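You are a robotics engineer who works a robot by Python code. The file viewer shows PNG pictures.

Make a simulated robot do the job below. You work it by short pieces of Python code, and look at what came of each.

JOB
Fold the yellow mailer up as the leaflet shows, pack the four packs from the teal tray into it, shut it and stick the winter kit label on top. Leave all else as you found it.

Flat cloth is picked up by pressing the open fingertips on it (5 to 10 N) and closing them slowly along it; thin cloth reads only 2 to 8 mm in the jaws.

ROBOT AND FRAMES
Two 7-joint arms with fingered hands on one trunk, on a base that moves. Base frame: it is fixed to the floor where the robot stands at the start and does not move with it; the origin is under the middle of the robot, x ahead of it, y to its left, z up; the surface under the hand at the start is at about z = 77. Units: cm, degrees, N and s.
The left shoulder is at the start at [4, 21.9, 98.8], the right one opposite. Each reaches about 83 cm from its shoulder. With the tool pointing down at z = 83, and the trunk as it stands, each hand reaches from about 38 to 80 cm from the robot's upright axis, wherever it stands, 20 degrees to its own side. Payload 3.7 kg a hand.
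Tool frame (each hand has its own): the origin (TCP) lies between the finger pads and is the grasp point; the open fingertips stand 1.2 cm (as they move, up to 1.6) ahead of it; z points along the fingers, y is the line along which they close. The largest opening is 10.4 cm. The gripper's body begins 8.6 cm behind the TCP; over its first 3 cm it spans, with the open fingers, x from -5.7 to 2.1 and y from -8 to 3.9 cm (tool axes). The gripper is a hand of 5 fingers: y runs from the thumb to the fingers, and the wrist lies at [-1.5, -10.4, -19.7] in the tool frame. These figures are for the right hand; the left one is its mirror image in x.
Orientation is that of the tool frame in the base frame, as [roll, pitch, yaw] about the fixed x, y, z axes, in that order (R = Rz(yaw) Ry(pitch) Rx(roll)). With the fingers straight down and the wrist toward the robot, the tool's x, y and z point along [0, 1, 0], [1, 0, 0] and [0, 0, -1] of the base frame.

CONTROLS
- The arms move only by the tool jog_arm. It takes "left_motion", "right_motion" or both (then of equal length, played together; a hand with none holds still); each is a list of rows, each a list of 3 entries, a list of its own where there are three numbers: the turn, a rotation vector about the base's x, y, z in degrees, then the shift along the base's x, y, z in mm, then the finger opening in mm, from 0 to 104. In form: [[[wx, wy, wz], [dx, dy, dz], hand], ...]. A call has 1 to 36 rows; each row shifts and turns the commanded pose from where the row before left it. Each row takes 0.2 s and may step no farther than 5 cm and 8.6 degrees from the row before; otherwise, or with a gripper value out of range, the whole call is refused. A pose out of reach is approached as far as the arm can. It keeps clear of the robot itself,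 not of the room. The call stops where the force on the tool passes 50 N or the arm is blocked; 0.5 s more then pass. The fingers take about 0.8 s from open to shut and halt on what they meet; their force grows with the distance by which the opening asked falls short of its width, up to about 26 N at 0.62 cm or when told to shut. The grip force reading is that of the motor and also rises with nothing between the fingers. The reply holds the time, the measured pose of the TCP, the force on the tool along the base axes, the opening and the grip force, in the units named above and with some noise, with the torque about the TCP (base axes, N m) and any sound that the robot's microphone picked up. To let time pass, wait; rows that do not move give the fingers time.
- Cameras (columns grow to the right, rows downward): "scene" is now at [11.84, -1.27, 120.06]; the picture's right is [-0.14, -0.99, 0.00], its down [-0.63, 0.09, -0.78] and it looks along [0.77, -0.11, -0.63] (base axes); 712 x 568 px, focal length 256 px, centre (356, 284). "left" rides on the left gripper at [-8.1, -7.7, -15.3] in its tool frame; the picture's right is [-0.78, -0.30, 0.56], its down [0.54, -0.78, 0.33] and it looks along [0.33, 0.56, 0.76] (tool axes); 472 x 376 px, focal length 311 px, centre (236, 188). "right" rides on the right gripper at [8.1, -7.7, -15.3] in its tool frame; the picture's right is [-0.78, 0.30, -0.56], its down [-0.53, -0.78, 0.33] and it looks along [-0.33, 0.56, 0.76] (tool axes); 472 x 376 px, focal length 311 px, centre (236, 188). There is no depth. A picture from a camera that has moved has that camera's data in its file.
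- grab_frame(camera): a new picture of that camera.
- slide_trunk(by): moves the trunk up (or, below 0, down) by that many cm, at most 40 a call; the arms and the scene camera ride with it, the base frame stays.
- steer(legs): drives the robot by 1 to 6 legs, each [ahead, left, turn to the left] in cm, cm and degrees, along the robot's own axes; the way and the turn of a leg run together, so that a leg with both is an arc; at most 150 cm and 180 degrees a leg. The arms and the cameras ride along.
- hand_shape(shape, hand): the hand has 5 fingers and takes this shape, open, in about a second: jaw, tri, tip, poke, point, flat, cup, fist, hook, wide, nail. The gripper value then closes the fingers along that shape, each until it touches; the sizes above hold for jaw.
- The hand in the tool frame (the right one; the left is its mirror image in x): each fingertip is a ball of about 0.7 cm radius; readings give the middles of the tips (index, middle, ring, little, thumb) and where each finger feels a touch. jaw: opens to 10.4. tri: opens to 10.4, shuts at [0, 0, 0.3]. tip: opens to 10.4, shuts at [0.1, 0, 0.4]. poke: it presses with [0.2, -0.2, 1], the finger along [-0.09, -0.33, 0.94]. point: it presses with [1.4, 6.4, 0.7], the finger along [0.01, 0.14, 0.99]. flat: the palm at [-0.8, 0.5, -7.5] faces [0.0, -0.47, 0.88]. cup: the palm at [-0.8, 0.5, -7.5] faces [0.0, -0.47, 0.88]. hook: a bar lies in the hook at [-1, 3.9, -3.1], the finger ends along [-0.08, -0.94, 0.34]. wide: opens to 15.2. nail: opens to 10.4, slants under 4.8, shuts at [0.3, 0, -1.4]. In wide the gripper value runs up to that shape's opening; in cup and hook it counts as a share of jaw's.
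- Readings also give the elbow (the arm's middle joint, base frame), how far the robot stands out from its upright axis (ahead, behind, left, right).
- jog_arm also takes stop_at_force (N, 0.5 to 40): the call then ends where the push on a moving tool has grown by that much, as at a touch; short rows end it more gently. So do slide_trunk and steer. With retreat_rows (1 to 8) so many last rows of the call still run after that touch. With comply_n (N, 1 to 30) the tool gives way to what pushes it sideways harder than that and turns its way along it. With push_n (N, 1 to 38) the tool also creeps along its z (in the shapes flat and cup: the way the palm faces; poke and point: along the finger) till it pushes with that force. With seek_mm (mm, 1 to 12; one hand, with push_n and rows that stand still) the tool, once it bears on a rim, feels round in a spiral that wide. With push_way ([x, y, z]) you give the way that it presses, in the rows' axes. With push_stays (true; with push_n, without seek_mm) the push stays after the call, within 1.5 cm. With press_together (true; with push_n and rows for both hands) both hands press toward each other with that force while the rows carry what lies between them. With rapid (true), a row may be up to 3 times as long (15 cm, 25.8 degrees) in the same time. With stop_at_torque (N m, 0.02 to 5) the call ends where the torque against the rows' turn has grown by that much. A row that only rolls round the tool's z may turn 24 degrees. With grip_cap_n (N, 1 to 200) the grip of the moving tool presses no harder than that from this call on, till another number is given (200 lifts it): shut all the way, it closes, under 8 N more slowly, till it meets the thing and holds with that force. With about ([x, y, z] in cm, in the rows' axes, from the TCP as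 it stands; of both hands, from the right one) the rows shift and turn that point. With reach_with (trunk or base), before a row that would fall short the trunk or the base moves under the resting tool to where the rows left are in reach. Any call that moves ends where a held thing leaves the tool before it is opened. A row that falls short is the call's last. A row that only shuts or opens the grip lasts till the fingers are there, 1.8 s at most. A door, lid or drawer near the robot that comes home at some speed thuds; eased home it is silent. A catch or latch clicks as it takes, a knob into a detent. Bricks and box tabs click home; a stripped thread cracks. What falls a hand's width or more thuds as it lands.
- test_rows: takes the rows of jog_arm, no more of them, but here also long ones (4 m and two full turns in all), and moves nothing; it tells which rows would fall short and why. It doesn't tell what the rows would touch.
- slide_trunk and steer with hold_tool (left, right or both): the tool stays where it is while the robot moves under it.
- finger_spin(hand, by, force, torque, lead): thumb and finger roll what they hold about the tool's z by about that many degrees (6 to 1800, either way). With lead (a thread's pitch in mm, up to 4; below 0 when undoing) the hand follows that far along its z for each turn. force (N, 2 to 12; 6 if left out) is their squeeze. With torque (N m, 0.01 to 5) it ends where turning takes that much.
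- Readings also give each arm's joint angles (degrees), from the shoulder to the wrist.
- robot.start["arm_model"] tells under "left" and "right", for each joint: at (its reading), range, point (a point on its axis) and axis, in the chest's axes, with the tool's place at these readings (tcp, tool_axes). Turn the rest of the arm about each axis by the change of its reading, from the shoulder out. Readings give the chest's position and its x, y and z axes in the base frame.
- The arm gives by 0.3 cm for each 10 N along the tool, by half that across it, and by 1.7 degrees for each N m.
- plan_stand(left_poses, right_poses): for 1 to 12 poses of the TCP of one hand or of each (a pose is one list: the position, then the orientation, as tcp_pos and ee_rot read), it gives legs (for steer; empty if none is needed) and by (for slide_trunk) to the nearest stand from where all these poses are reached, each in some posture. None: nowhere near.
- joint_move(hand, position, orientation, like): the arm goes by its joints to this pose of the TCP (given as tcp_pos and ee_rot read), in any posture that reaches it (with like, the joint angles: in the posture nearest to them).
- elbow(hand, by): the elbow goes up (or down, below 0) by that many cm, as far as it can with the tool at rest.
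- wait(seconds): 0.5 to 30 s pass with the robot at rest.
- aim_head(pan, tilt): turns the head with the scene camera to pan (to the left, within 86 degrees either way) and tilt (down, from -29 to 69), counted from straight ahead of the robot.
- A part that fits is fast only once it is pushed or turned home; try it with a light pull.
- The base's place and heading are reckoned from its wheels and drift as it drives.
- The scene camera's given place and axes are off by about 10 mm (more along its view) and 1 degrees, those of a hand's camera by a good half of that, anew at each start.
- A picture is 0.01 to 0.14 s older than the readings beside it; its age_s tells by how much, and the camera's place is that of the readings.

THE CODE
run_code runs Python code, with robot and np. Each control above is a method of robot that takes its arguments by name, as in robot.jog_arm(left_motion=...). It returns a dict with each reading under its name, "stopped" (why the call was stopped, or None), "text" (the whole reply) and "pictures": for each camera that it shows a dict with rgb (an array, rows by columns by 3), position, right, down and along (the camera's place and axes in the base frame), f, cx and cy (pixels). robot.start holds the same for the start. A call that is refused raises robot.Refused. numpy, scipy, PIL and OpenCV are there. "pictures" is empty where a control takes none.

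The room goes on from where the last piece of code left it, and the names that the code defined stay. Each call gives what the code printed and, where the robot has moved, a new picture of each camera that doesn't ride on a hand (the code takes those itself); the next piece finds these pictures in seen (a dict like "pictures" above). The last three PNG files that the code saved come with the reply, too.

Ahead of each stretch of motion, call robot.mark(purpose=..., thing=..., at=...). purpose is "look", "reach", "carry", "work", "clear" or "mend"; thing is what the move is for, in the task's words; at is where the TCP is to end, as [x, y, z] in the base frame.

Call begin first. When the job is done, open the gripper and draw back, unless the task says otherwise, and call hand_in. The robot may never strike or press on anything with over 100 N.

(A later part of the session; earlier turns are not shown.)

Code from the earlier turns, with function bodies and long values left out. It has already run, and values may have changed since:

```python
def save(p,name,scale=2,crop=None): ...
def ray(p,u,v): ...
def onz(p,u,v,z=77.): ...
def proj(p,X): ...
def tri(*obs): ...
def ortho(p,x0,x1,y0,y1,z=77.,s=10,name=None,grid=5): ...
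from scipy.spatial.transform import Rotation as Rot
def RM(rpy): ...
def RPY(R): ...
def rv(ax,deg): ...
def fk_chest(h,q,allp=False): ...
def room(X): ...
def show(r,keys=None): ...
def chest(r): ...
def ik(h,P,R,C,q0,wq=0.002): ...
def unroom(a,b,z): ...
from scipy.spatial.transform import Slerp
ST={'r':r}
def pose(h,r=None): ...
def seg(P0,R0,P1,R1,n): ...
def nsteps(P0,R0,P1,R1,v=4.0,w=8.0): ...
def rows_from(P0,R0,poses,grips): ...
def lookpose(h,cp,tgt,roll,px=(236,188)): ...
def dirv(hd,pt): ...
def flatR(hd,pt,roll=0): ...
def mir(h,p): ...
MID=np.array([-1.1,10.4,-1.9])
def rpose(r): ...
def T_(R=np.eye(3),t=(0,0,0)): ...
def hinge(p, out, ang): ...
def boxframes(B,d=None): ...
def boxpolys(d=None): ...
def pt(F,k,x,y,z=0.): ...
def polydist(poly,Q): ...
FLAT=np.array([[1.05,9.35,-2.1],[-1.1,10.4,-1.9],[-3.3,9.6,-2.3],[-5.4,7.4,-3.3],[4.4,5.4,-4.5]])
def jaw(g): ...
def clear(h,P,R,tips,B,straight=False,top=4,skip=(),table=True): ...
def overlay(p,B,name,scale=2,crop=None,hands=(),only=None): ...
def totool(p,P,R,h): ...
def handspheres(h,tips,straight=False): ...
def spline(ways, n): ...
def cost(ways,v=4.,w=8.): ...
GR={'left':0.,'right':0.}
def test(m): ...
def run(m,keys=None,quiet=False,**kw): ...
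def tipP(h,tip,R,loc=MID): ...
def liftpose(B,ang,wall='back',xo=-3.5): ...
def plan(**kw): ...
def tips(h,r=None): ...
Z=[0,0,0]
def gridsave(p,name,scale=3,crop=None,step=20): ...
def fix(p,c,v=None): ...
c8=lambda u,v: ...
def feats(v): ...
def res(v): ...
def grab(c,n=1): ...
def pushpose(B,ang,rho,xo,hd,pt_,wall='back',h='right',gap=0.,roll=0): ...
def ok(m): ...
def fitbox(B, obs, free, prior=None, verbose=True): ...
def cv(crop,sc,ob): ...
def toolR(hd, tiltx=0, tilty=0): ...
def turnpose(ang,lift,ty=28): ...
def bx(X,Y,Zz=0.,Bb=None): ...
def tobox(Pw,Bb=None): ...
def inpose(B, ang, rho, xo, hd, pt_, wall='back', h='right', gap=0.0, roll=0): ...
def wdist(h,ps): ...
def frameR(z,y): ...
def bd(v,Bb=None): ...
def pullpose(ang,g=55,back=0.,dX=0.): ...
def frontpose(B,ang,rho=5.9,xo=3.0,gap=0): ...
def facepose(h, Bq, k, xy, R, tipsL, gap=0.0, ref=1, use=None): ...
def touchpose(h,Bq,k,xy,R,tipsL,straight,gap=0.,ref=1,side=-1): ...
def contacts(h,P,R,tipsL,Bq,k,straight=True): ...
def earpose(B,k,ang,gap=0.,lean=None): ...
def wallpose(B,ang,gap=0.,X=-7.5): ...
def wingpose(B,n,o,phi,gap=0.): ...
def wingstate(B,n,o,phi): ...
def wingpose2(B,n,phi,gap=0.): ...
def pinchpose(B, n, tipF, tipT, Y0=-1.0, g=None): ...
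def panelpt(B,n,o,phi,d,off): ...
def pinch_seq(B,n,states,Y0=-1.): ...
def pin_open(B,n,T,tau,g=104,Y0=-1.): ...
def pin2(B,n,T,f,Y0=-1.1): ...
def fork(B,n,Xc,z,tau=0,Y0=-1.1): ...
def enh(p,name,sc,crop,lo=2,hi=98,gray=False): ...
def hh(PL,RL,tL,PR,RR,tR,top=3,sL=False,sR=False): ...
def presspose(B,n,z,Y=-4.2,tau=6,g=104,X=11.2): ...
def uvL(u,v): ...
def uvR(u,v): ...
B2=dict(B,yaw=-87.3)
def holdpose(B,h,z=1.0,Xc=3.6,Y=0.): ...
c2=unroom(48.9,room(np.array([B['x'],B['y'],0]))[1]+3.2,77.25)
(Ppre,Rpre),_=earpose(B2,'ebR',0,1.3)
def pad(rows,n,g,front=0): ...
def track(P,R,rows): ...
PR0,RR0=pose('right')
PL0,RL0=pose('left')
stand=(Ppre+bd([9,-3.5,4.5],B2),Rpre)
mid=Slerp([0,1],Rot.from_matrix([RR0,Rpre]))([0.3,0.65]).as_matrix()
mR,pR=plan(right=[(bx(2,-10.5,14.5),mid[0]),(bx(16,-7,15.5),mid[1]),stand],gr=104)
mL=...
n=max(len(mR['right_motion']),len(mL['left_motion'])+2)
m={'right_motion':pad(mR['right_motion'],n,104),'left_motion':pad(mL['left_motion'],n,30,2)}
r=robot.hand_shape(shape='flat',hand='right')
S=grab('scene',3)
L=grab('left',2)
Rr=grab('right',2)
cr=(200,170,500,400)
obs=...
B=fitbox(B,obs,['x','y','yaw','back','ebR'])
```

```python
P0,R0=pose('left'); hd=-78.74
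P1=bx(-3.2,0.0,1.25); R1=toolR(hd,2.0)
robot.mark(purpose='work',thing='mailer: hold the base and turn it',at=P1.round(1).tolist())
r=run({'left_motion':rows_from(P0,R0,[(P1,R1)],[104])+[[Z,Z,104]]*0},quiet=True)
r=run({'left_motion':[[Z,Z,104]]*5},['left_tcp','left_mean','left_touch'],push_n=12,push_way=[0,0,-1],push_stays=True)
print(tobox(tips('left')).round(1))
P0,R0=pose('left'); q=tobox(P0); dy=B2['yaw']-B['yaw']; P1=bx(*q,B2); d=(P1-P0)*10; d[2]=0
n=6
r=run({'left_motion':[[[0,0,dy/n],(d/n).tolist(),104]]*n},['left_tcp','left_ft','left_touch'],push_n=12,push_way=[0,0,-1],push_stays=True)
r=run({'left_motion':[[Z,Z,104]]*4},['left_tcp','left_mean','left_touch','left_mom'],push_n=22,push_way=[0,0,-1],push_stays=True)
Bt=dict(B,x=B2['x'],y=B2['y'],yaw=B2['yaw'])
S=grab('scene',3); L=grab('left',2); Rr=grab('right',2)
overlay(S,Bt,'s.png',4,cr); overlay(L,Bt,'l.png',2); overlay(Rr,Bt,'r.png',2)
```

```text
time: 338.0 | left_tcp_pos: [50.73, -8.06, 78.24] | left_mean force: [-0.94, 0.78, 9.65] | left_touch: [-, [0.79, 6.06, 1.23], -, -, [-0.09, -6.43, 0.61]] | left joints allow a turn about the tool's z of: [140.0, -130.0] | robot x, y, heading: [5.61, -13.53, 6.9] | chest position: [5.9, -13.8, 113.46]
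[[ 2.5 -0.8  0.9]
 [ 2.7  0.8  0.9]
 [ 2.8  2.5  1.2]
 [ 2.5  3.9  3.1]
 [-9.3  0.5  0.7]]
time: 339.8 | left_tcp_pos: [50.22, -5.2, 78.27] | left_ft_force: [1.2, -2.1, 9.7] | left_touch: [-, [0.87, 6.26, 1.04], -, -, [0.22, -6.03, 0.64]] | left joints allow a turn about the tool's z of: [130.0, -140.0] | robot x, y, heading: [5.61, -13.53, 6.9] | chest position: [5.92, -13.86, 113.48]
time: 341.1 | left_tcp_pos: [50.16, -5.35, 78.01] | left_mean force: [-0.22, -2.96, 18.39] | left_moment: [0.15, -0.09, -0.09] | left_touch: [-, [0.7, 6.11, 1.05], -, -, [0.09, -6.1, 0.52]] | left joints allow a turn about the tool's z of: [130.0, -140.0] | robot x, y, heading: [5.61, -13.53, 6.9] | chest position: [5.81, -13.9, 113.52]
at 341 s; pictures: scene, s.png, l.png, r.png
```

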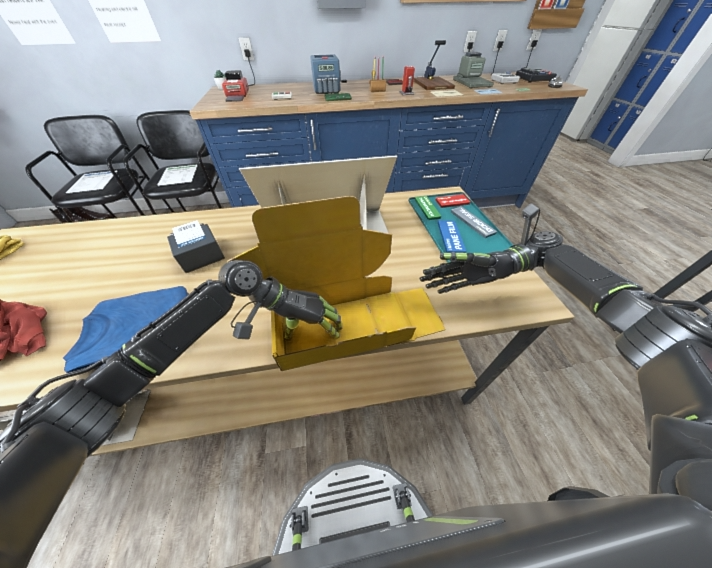

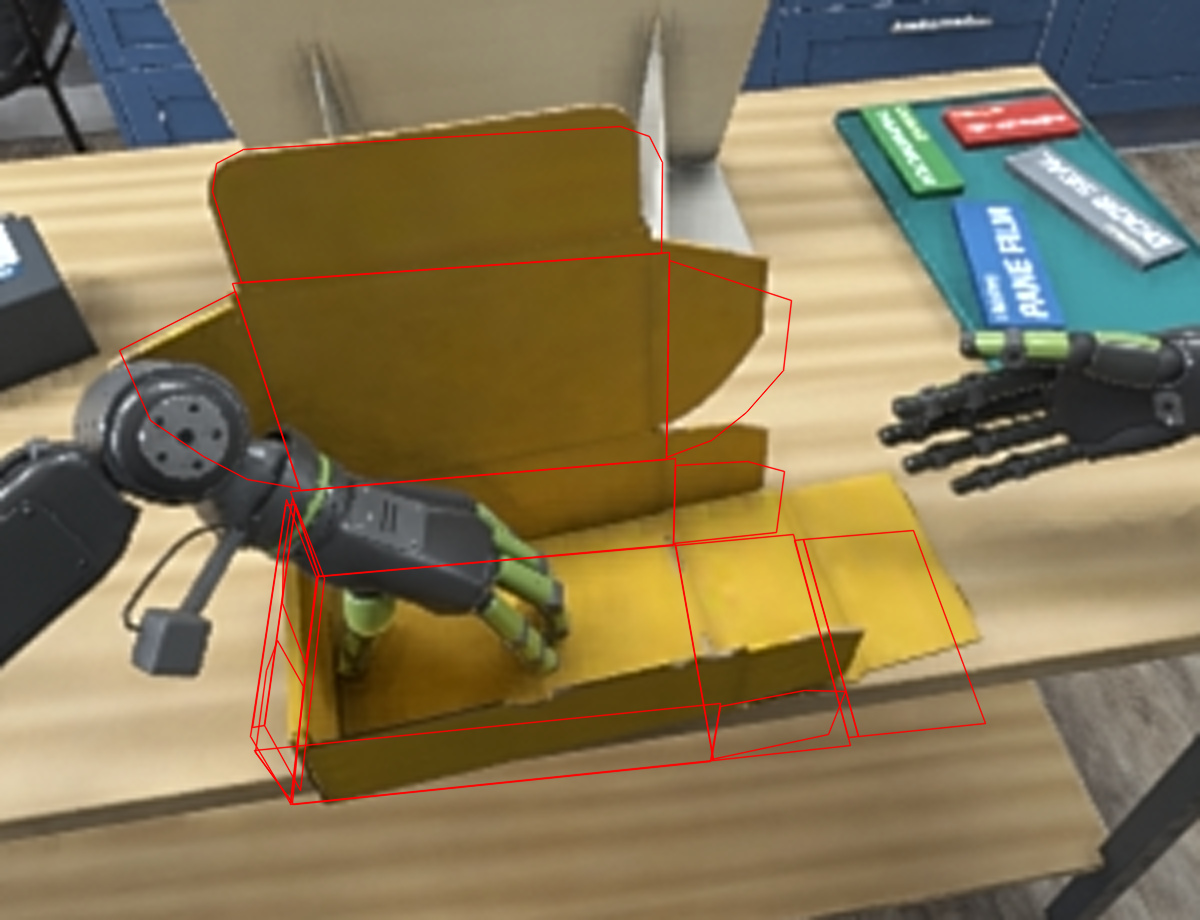

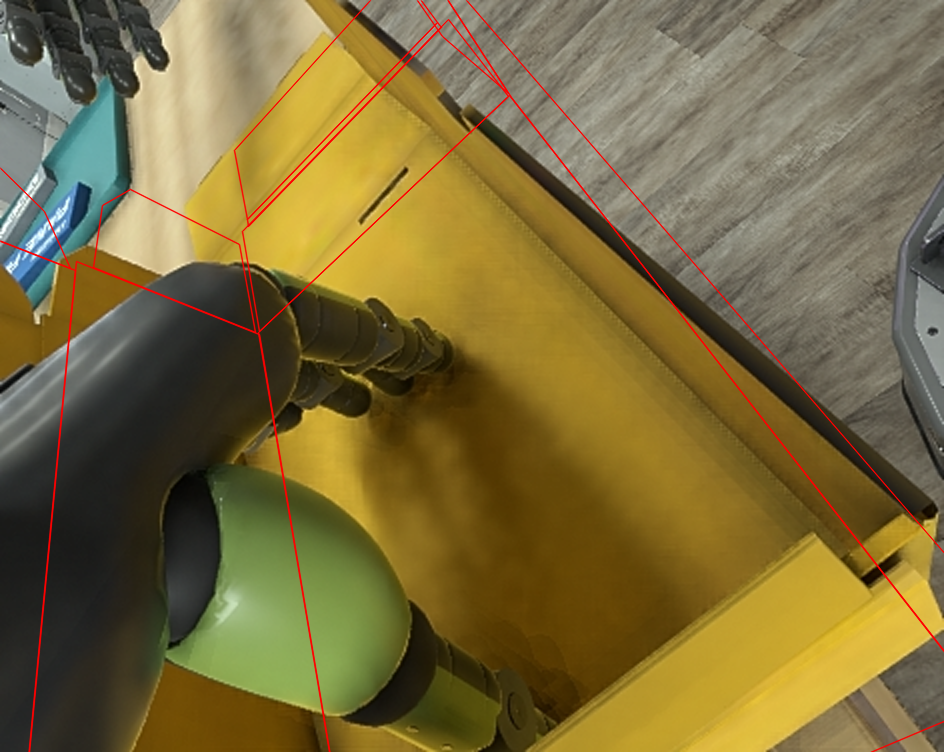

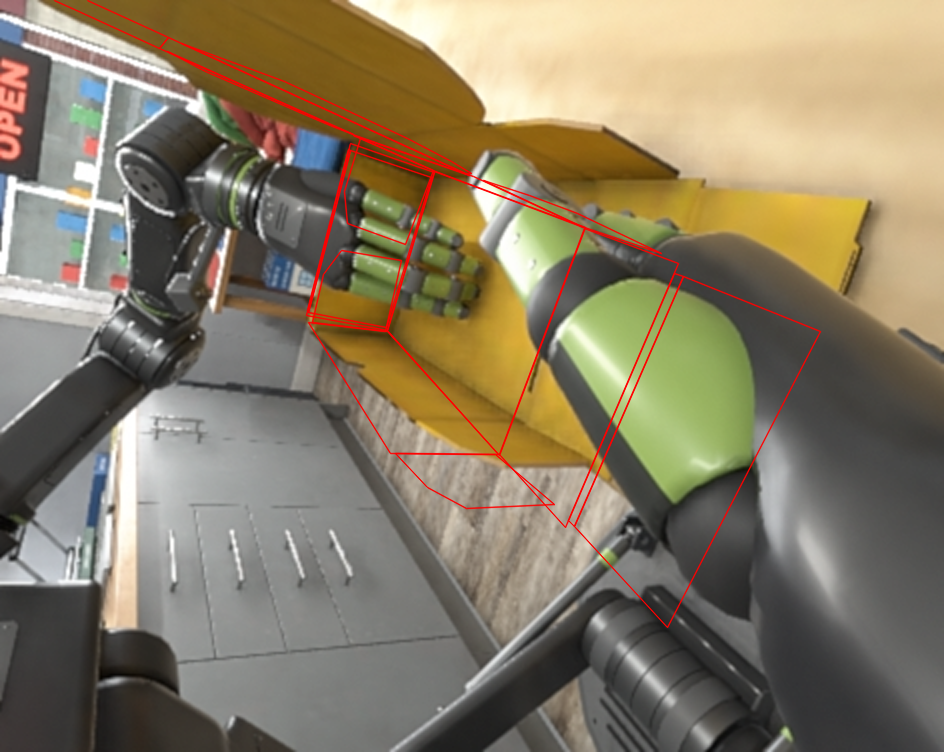

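```python
obs=[(S,cv(cr,4,{('inR',7.25,7.6):(978,638),('inR',-7.25,7.6):(888,475),('base',-11.95,-7.8):(326,803),('wR',-11.3,6.8):(767,260)})),
     (Rr,cv((0,0),2,{('inR',-7.25,7.6):(870,200),('outR',-7.75,8.05):(704,179),('ebR',-0.2,7.05):(678,177),('ebR',-6.0,7.05):(605,127)})),
     (L,cv((0,0),2,{('inR',-7.25,7.6):(187,208),('ebR',-6.0,7.05):(88,247),('inR',7.25,7.6):(327,35),('inL',-7.25,0):(812,535)}))]
B=fitbox(B,obs,['x','y','yaw','back'])
F=boxframes(B); print(room(bx(0,0)),room(pt(F,'inR',7.25,7.6)),room(pt(F,'inR',7.25,0)),[room(t).round(1) for t in tips('left')])
# table edge from the scene picture
print([room(onz(S,200+u/4,170+v/4,77.15)).round(1) for u,v in [(10,818),(280,775),(880,690),(1190,645)]])
```

```text
{'x': 51.57, 'y': -8.87, 'yaw': -79.28, 'back': 85.66} res [0.5 1.3 0.6 0.3 0.1 0.6 0.2 0.2 1.4 0.7 0.5 0.6 2.4 0.3 1.2 0.  0.7 0.  1.1 0.1 0.5 1.8 0.7 0.6]
[ 50.1  -15.09] [ 44.7  -43.72] [ 44.21 -36.14] [array([ 47.8, -17.1]), array([ 49.3, -17.5]), array([ 51.1, -17.6]), array([ 52.5, -17.5]), array([50.1, -5.4])]
[array([44.1, 13.7]), array([43.9, -1. ]), array([ 42.8, -36.5]), array([ 42.3, -56.5])]
at 341 s; pictures: none, as the robot has not moved
```

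```python
d=(unroom(0,0,0)-unroom(3.3,-0.6,0))*10; n=6
robot.mark(purpose='work',thing='mailer: bring the right panel over the table edge',at=(pose('left')[0]+d/10).round(1).tolist())
r=run({'left_motion':[[Z,[0,0,2],104]]+[[[0,0,-6/n],(d/n).tolist(),104]]*n},['left_tcp','left_ft','left_touch'],push_n=13,push_way=[0,0,-1],push_stays=True)
r=run({'left_motion':[[Z,Z,104]]*4},['left_tcp','left_mean','left_touch','left_mom'],push_n=22,push_way=[0,0,-1],push_stays=True)
Bt=dict(B,x=B['x']+d[0]/10,y=B['y']+d[1]/10,yaw=B['yaw']-4)
S=grab('scene',3); L=grab('left',2); Rr=grab('right',2)
overlay(S,Bt,'s.png',4,cr); overlay(L,Bt,'l.png',2); overlay(Rr,Bt,'r.png',2)
```

```text
time: 343.0 | left_tcp_pos: [47.08, -4.84, 78.14] | left_ft_force: [4.4, 0.2, 12.2] | left_touch: [-, [0.82, 6.28, 1.09], -, -, [-0.07, -6.57, 0.45]] | left joints allow a turn about the tool's z of: [140.0, -140.0] | robot x, y, heading: [5.61, -13.53, 6.8] | chest position: [5.97, -13.74, 113.44]
time: 343.9 | left_tcp_pos: [47.03, -4.98, 77.93] | left_mean force: [3.3, 1.08, 18.95] | left_moment: [-0.63, -0.04, 0.13] | left_touch: [-, [0.71, 6.3, 1.09], -, -, [-0.14, -6.54, 0.28]] | left joints allow a turn about the tool's z of: [140.0, -150.0] | robot x, y, heading: [5.6, -13.53, 6.9] | chest position: [5.8, -13.97, 113.45]
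at 344 s; pictures: scene, s.png, l.png, r.png
```

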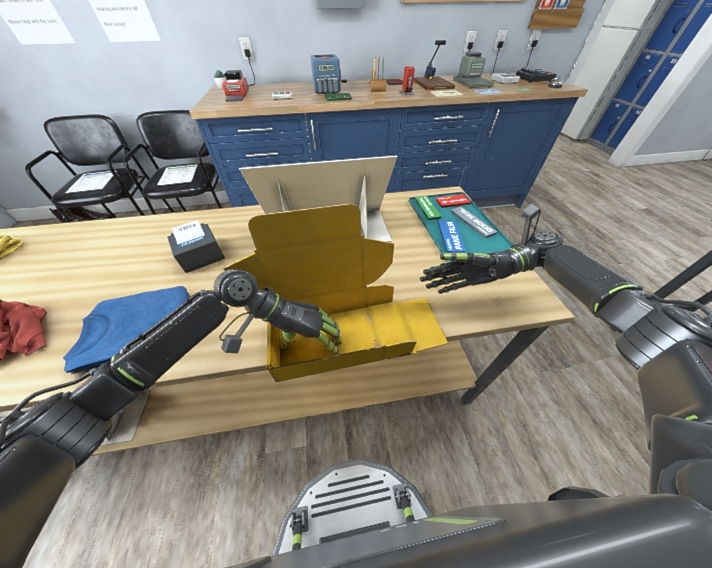

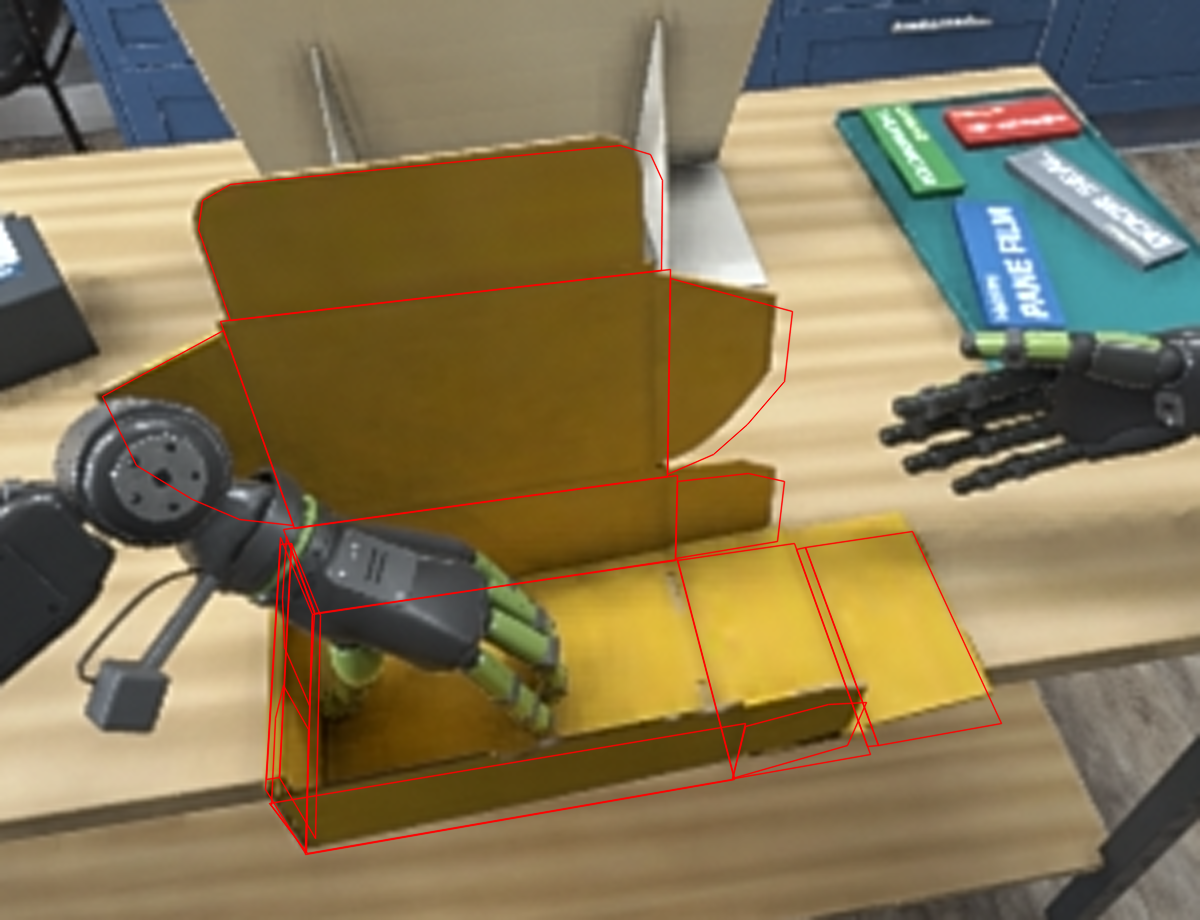

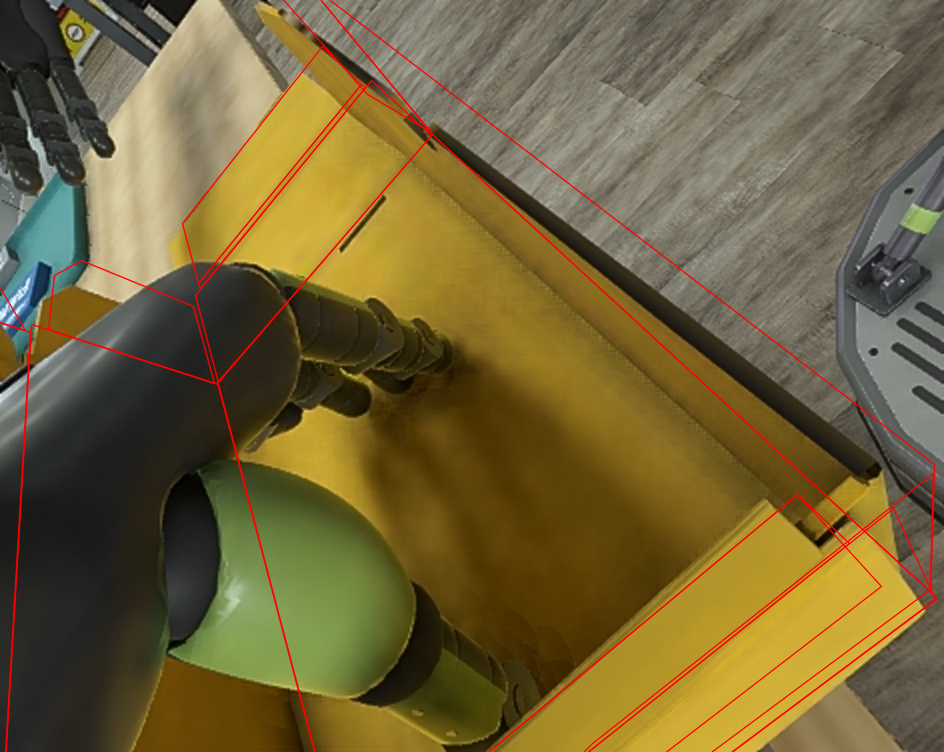

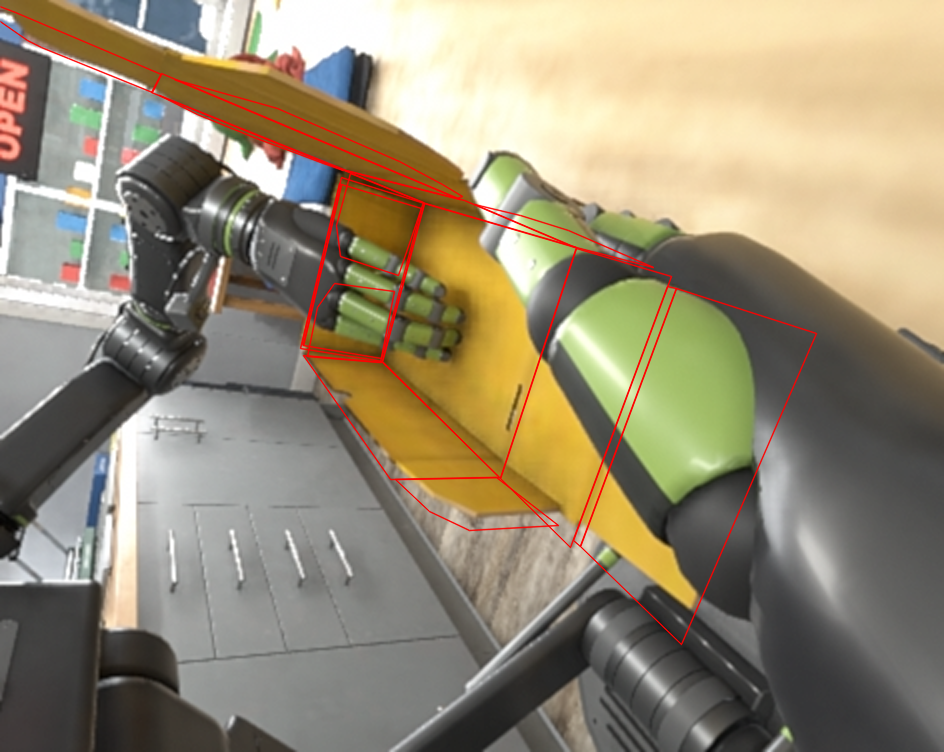

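```python
obs=[(S,cv(cr,4,{('inR',7.25,7.6):(992,694),('inR',-7.25,7.6):(902,512),('base',-11.95,-7.8):(307,846),('wR',-11.3,6.8):(776,295),('wL',11.3,6.8):(98,396),('efR',0.2,7.05):(843,736),('efR',6.0,7.05):(865,687)})),
     (L,cv((0,0),2,{('inR',-7.25,7.6):(170,243),('ebR',-6.0,7.05):(75,287),('inL',-7.25,0):(765,500),('efR',6.0,7.05):(258,7)})),
     (Rr,cv((0,0),2,{('efR',0.2,7.05):(558,512),('efR',6.0,7.05):(478,514)}))]
B=fitbox(B,obs,['x','y','yaw','back','front','efR'])
F=boxframes(B); print(room(bx(0,0)),room(pt(F,'inR',7.25,7.6)),room(pt(F,'inR',7.25,0)),tobox(tips('left')).round(1))
print([room(onz(S,200+u/4,170+v/4,77.15)).round(1) for u,v in [(10,818),(260,778),(1000,671),(1190,645)]], [room(onz(L,u/2,v/2,77.15)).round(1) for u,v in [(222,2),(285,88)]])
PH=pose('left')
for k,lst in (('ebR',[(0,1.3,None),(0,0,None),(60,0,None),(125,0,None)]),('efR',[(6,1.3,86),(6,0,89),(30,0,94),(60,0,93),(90,0,91),(125,0,86)])):
  for ang,gap,ln in lst:
    (P,R),Bq=earpose(dict(B,ebR=85) if k=='efR' else B,k,ang,gap,ln)
    print(k,ang,tobox(P+R@MID).round(1),wdist('right',[(P,R)]),clear('right',P,R,FLAT,Bq,True,top=3),hh(*PH,jaw(104),P,R,FLAT,1,sR=True))
Be=dict(B,ebR=85,efR=85)
for o,phi,gap in [(0,0,1.2),(0,0,0),(10,6,0),(25,10,0),(45,13,0)]:
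    P,R=wingpose(Be,'R',o,phi,gap); print('wing',o,tobox(P+R@MID).round(1),wdist('right',[(P,R)]),clear('right',P,R,FLAT,wingstate(Be,'R',o,phi),True,top=3))
```

```text
{'x': 48.86, 'y': -8.49, 'yaw': -81.38, 'back': 85.1, 'front': 87.75, 'efR': 2.22} res [0.  1.1 0.7 0.5 0.1 0.5 0.2 0.2 0.7 0.5 0.6 0.9 0.3 0.4 0.6 0.2 2.8 0.8 0.  0.2 2.3 2.  2.4 0.6 0.5 0.5]
[ 47.46 -14.38] [ 41.01 -42.79] [ 40.8 -35.2] [[  1.7  -3.3   0.7]
 [  2.2  -1.8   0.8]
 [  2.6  -0.1   1. ]
 [  2.6   1.3   3. ]
 [-10.    0.3   0.5]]
[array([44.1, 13.7]), array([44. ,  0.1]), array([ 42.7, -44.1]), array([ 42.3, -56.5])] [array([ 42.6, -67.6]), array([ 42.9, -43.4])]
ebR 0 [16.1 11.4  4.3] [60.] [(1.0, 'ebR', 'littip'), (1.1, 'table', 'littip'), (1.4, 'outR', 'littip')] [(15.4, 'littip', 'midtip')]
ebR 0 [16.1 10.1  4.4] [59.] [(0.0, 'ebR', 'ring'), (1.0, 'outR', 'littip'), (1.1, 'inR', 'littip')] [(14.6, 'littip', 'midtip')]
ebR 60 [15.2  3.4  4.4] [54.] [(0.0, 'ebR', 'midtip'), (0.9, 'outR', 'littip'), (0.9, 'spR', 'littip')] [(11.3, 'littip', 'midtip')]
ebR 125 [9.3 3.1 4.7] [49.] [(0.0, 'ebR', 'midtip'), (1.1, 'outR', 'littip'), (1.3, 'table', 'littip')] [(5.6, 'littip', 'midtip')]
efR 6 [16.5 -9.8  2.9] [28.] [(1.3, 'efR', 'ringtip'), (2.0, 'outR', 'ringtip'), (2.6, 'spR', 'ringtip')] [(14.4, 'mid', 'midtip')]
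efR 6 [16.4 -8.4  3. ] [28.] [(0.0, 'efR', 'ringtip'), (1.7, 'outR', 'ringtip'), (1.9, 'inR', 'littip')] [(13.7, 'mid', 'midtip')]
efR 30 [16.4 -5.8  3. ] [32.] [(0.0, 'efR', 'midtip'), (1.4, 'inR', 'littip'), (1.6, 'outR', 'ringtip')] [(12.8, 'mid', 'idxtip')]
efR 60 [15.1 -3.4  3. ] [38.] [(0.0, 'efR', 'midtip'), (1.4, 'inR', 'littip'), (1.4, 'outR', 'littip')] [(11.1, 'mid', 'midtip')]
efR 90 [12.6 -2.3  3.4] [44.] [(0.0, 'efR', 'midtip'), (1.4, 'outR', 'littip'), (1.6, 'table', 'littip')] [(8.5, 'mid', 'midtip')]
efR 125 [ 9.6 -2.9  4.2] [49.] [(0.0, 'efR', 'idxtip'), (0.6, 'ebR', 'littip'), (1.8, 'outR', 'littip')] [(5.6, 'mid', 'midtip')]
wing 0 [22.1 -6.5 -2. ] [51.] [(0.2, 'table', 'ringtip'), (1.2, 'inR', 'midtip'), (1.7, 'spR', 'midtip')]
wing 0 [22.1 -6.5 -0.8] [50.] [(0.0, 'inR', 'midtip'), (0.2, 'table', 'ringtip'), (0.9, 'spR', 'midtip')]
wing 10 [22.3 -6.1  1.3] [46.] [(-0.1, 'table', 'littip'), (0.0, 'inR', 'midtip'), (0.7, 'spR', 'idxtip')]
wing 25 [21.8 -4.6  4.2] [44.] [(0.0, 'inR', 'midtip'), (0.6, 'spR', 'idxtip'), (1.1, 'outR', 'idxtip')]
wing 45 [19.9 -2.5  7.7] [45.] [(0.0, 'inR', 'midtip'), (1.5, 'spR', 'idxtip'), (2.1, 'outR', 'idxtip')]
at 344 s; pictures: none, as the robot has not moved
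```

```python
TE=42.9
def earpose2(B,k,ang,gap=0.,lean=None,dh=0.):
    h='right'; s=1; sx=np.sign(boxpolys()[k][1][0])
    Bq=dict(B,**{k:ang}); Bq['back']=lean if lean is not None else np.interp(ang,[0,15,70,120],[B['back'],88,89,88])
    R=flatR(B['yaw']+90+s*np.interp(ang,[0,40,120],[76+dh,82+dh,72]),-21.5-np.interp(ang,[0,60],[3,0]),s*np.interp(ang,[0,40,80],[105,105,90]))
    out=np.interp(ang,[0,20,45,120],[4.3,4.6,5.4,5.4]); rho=np.interp(ang,[0,120],[4.6,4.5])
    return touchpose(h,Bq,k,(sx*rho,out),R,FLAT,True,gap),Bq
pre,_=earpose2(B,'ebR',0,1.1,dh=-3)
arc=[earpose2(B,'ebR',a,dh=-3) for a in (0,15,30,45,60,75,90,102,114,127)]
way=[(pre[0]+bd([6.5,-0.6,1.0]),pre[1]),pre]
m1,p1=plan(right=way,gr=104)
rows=m1['right_motion']+rows_from(*pre,[a[0] for a in arc],[104]*len(arc))
for P,R in p1['right']: print(tobox(P+R@MID).round(1),wdist('right',[(P,R)]),clear('right',P,R,FLAT,B,True,top=2))
for (P,R),Bq in arc: print(Bq['ebR'],tobox(P+R@MID).round(1),wdist('right',[(P,R)]),clear('right',P,R,FLAT,Bq,True,top=3))
m={'right_motion':rows}; print(ok(m),[(round(np.linalg.norm(x[0]),1),round(np.linalg.norm(x[1]))) for x in rows])
print(np.array(ST['r']['right_fingertips']),FLAT)
```

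```text
[24.6  9.5  6.7] [59.] [(3.4, 'inR', 'littip'), (3.6, 'table', 'littip')]
[22.5 10.8  5.3] [60.] [(2.3, 'inR', 'littip'), (2.3, 'table', 'littip')]
[19.7 11.2  4.6] [59.] [(1.6, 'table', 'littip'), (1.8, 'inR', 'littip')]
[16.1 11.4  4.3] [58.] [(0.8, 'ebR', 'littip'), (1.3, 'table', 'littip')]
0 [16.1 10.3  4.4] [57.] [(0.0, 'ebR', 'ring'), (1.3, 'inR', 'littip'), (1.3, 'outR', 'littip')]
15 [16.5  8.1  4.6] [57.] [(0.0, 'ebR', 'ringtip'), (1.4, 'inR', 'littip'), (1.4, 'spR', 'littip')]
30 [16.5  6.2  4.6] [56.] [(0.0, 'ebR', 'ringtip'), (1.4, 'inR', 'littip'), (1.4, 'spR', 'littip')]
45 [16.2  4.7  4.6] [55.] [(0.0, 'ebR', 'midtip'), (1.3, 'inR', 'littip'), (1.3, 'outR', 'littip')]
60 [15.2  3.6  4.6] [53.] [(0.0, 'ebR', 'midtip'), (1.1, 'outR', 'littip'), (1.2, 'spR', 'littip')]
75 [14.   2.9  4.6] [52.] [(0.0, 'ebR', 'midtip'), (1.1, 'outR', 'littip'), (1.3, 'table', 'littip')]
90 [12.6  2.5  4.7] [50.] [(0.0, 'ebR', 'midtip'), (1.1, 'outR', 'littip'), (1.3, 'table', 'littip')]
102 [11.4  2.5  4.7] [50.] [(0.0, 'ebR', 'midtip'), (1.1, 'outR', 'littip'), (1.3, 'table', 'littip')]
114 [10.3  2.7  4.7] [49.] [(0.0, 'ebR', 'midtip'), (1.1, 'outR', 'littip'), (1.3, 'table', 'littip')]
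127 [9.2 3.2 4.7] [49.] [(0.0, 'ebR', 'midtip'), (1.1, 'outR', 'littip'), (1.3, 'table', 'littip')]
True [(np.float64(2.2), 38), (np.float64(2.1), 28), (np.float64(0.0), 29), (np.float64(0.0), 36), (np.float64(0.0), 11), (np.float64(2.4), 22), (np.float64(2.4), 17), (np.float64(2.6), 16), (np.float64(5.3), 18), (np.float64(5.3), 17), (np.float64(1.9), 16), (np.float64(1.0), 13), (np.float64(1.0), 13), (np.float64(0.5), 13)]
[[ 1.14  9.37 -2.08]
 [-1.05 10.65 -1.96]
 [-3.31  9.8  -2.44]
 [-5.52  7.58 -3.53]
 [ 4.05  5.59 -4.78]] [[ 1.05  9.35 -2.1 ]
 [-1.1  10.4  -1.9 ]
 [-3.3   9.6  -2.3 ]
 [-5.4   7.4  -3.3 ]
 [ 4.4   5.4  -4.5 ]]
at 344 s; pictures: scene
```

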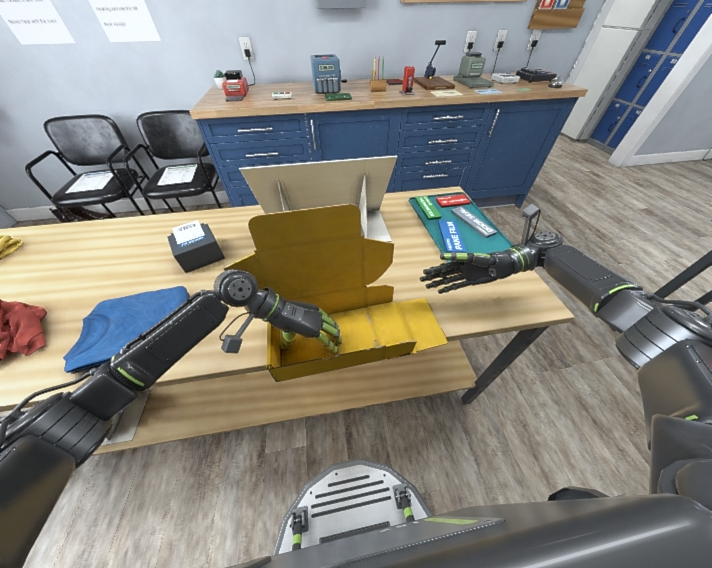

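```python
robot.mark(purpose='work',thing='right back ear',at=arc[-1][0][0].round(1).tolist())
r=run(m,['right_tcp','right_ft','right_touch','left_ft'])
S=grab('scene',2); overlay(S,arc[-1][1],'s.png',4,cr)
Be=dict(B,ebR=85)
preF,_=earpose(Be,'efR',B['efR'],1.3,B['front'])
Rb=pose('right')[1]; sl=Slerp([0,1],Rot.from_matrix([Rb,preF[1]]))
way=[tipP('right',bx(15,2.2,5.0),Rb),tipP('right',bx(22,-2.5,5.6),sl(0.4).as_matrix()),tipP('right',bx(22,-9.0,4.4),sl(0.8).as_matrix()),preF]
m,ps=plan(right=way,gr=104)
for P,R in ps['right']: print(tobox(P+R@MID).round(1),wdist('right',[(P,R)]),clear('right',P,R,FLAT,Be,True,top=2))
print(ok(m))
```

```text
time: 347.9 | left_ft_force: [0.9, 2.4, 22.3] | right_tcp_pos: [45.66, -22.97, 85.95] | right_ft_force: [-0.2, -0.5, -0.3] | right_touch: [-, [-0.63, 11.38, -1.79], -, -, -] | right joints allow a turn about the tool's z of: [130.0, -80.0] | robot x, y, heading: [5.61, -13.53, 6.8] | chest position: [5.87, -13.8, 113.6]
[12.8  2.5  4.9] [49.] [(-0.2, 'ebR', 'midtip'), (1.4, 'outR', 'littip')]
[15.8  2.2  5.2] [50.] [(1.6, 'outR', 'littip'), (1.6, 'spR', 'littip')]
[18.4  1.4  5.5] [48.] [(2.1, 'inR', 'littip'), (2.3, 'table', 'littip')]
[20.5 -0.2  5.6] [46.] [(2.3, 'inR', 'littip'), (2.5, 'table', 'littip')]
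[21.8 -1.9  5.6] [43.] [(2.5, 'inR', 'littip'), (2.7, 'table', 'littip')]
[22.1 -3.4  5.6] [40.] [(2.7, 'inR', 'littip'), (2.9, 'table', 'littip')]
[22.2 -5.3  5.4] [37.] [(2.2, 'efR', 'idxtip'), (2.7, 'inR', 'littip')]
[22.1 -7.2  5. ] [34.] [(1.9, 'efR', 'idxtip'), (2.6, 'inR', 'littip')]
[22.  -8.8  4.5] [32.] [(2.6, 'efR', 'midtip'), (3.0, 'inR', 'littip')]
[20.3 -9.7  3.8] [30.] [(1.8, 'efR', 'midtip'), (3.0, 'inR', 'ringtip')]
[ 16.3 -10.1   2.9] [27.] [(1.3, 'efR', 'ringtip'), (2.3, 'outR', 'ringtip')]
True
at 348 s; pictures: scene, s.png
```

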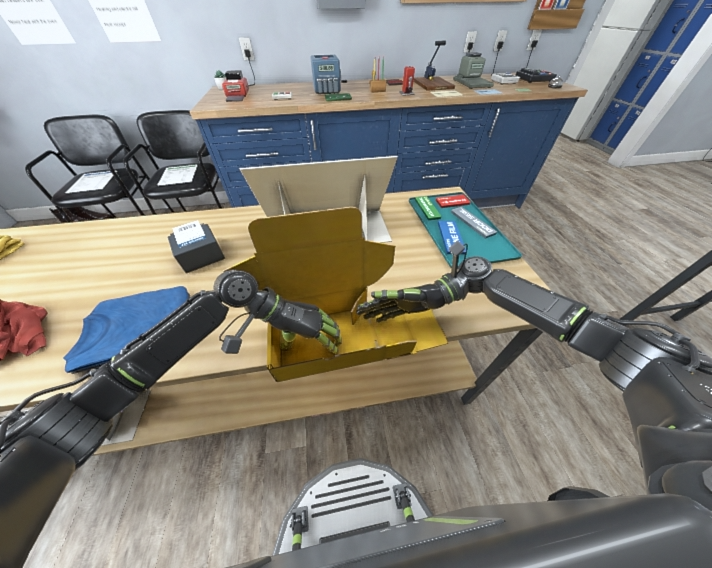

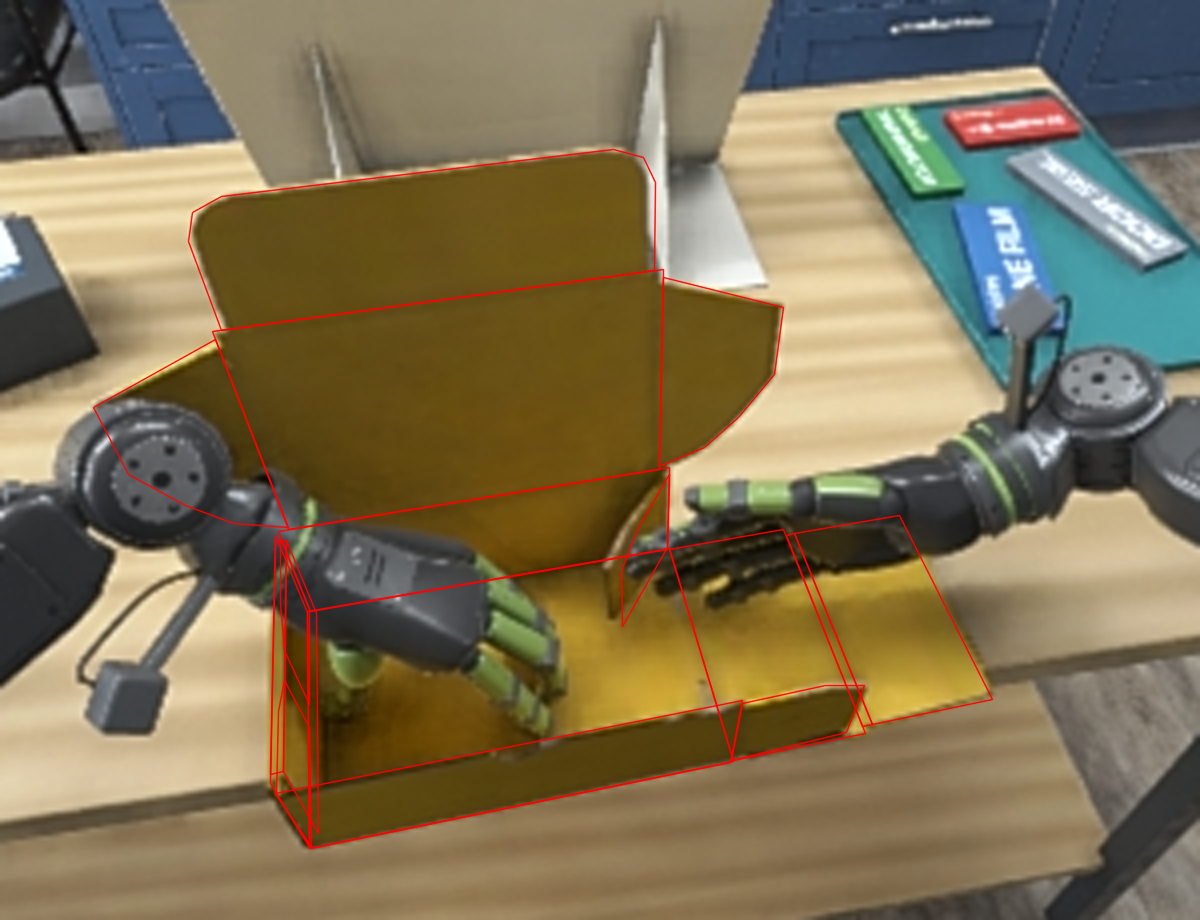

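```python
arcF=[earpose(Be,'efR',a,0,l) for a,l in zip((4,18,32,46,60,75,90,103,115,127),(88,90,90,90,90,89,88,87,86,86))]
rows=m['right_motion']+rows_from(*preF,[a[0] for a in arcF],[104]*len(arcF))
print([(round(np.linalg.norm(x[0]),1),round(np.linalg.norm(x[1]))) for x in rows])
mm={'right_motion':rows}
if max(np.linalg.norm(x[0]) for x in rows)<8.6 and ok(mm):
    robot.mark(purpose='work',thing='right front ear',at=arcF[-1][0][0].round(1).tolist())
    r=run(mm,['right_tcp','right_ft','right_touch','left_ft'])
    S=grab('scene',2); L=grab('left',2); overlay(S,arcF[-1][1],'s.png',4,cr); overlay(L,arcF[-1][1],'l.png',2)
```

```text
[(np.float64(0.0), 40), (np.float64(2.1), 29), (np.float64(7.2), 26), (np.float64(7.2), 27), (np.float64(7.2), 23), (np.float64(7.2), 19), (np.float64(7.2), 23), (np.float64(7.2), 23), (np.float64(7.2), 21), (np.float64(7.2), 24), (np.float64(7.2), 44), (np.float64(0.8), 15), (np.float64(6.4), 21), (np.float64(6.3), 18), (np.float64(6.2), 17), (np.float64(5.6), 16), (np.float64(7.6), 16), (np.float64(7.6), 14), (np.float64(6.6), 11), (np.float64(6.1), 9), (np.float64(2.5), 7)]
time: 353.4 | left_ft_force: [2.1, 1.6, 22.1] | right_tcp_pos: [44.35, -28.58, 81.28] | right_ft_force: [0.5, -1.2, -0.3] | right_touch: [[1.6, 10.22, -2.25], -, -, -, -] | right joints allow a turn about the tool's z of: [220.0, -60.0] | robot x, y, heading: [5.61, -13.53, 6.8] | chest position: [5.91, -13.8, 113.65]
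at 353 s; pictures: scene, s.png, l.png
```

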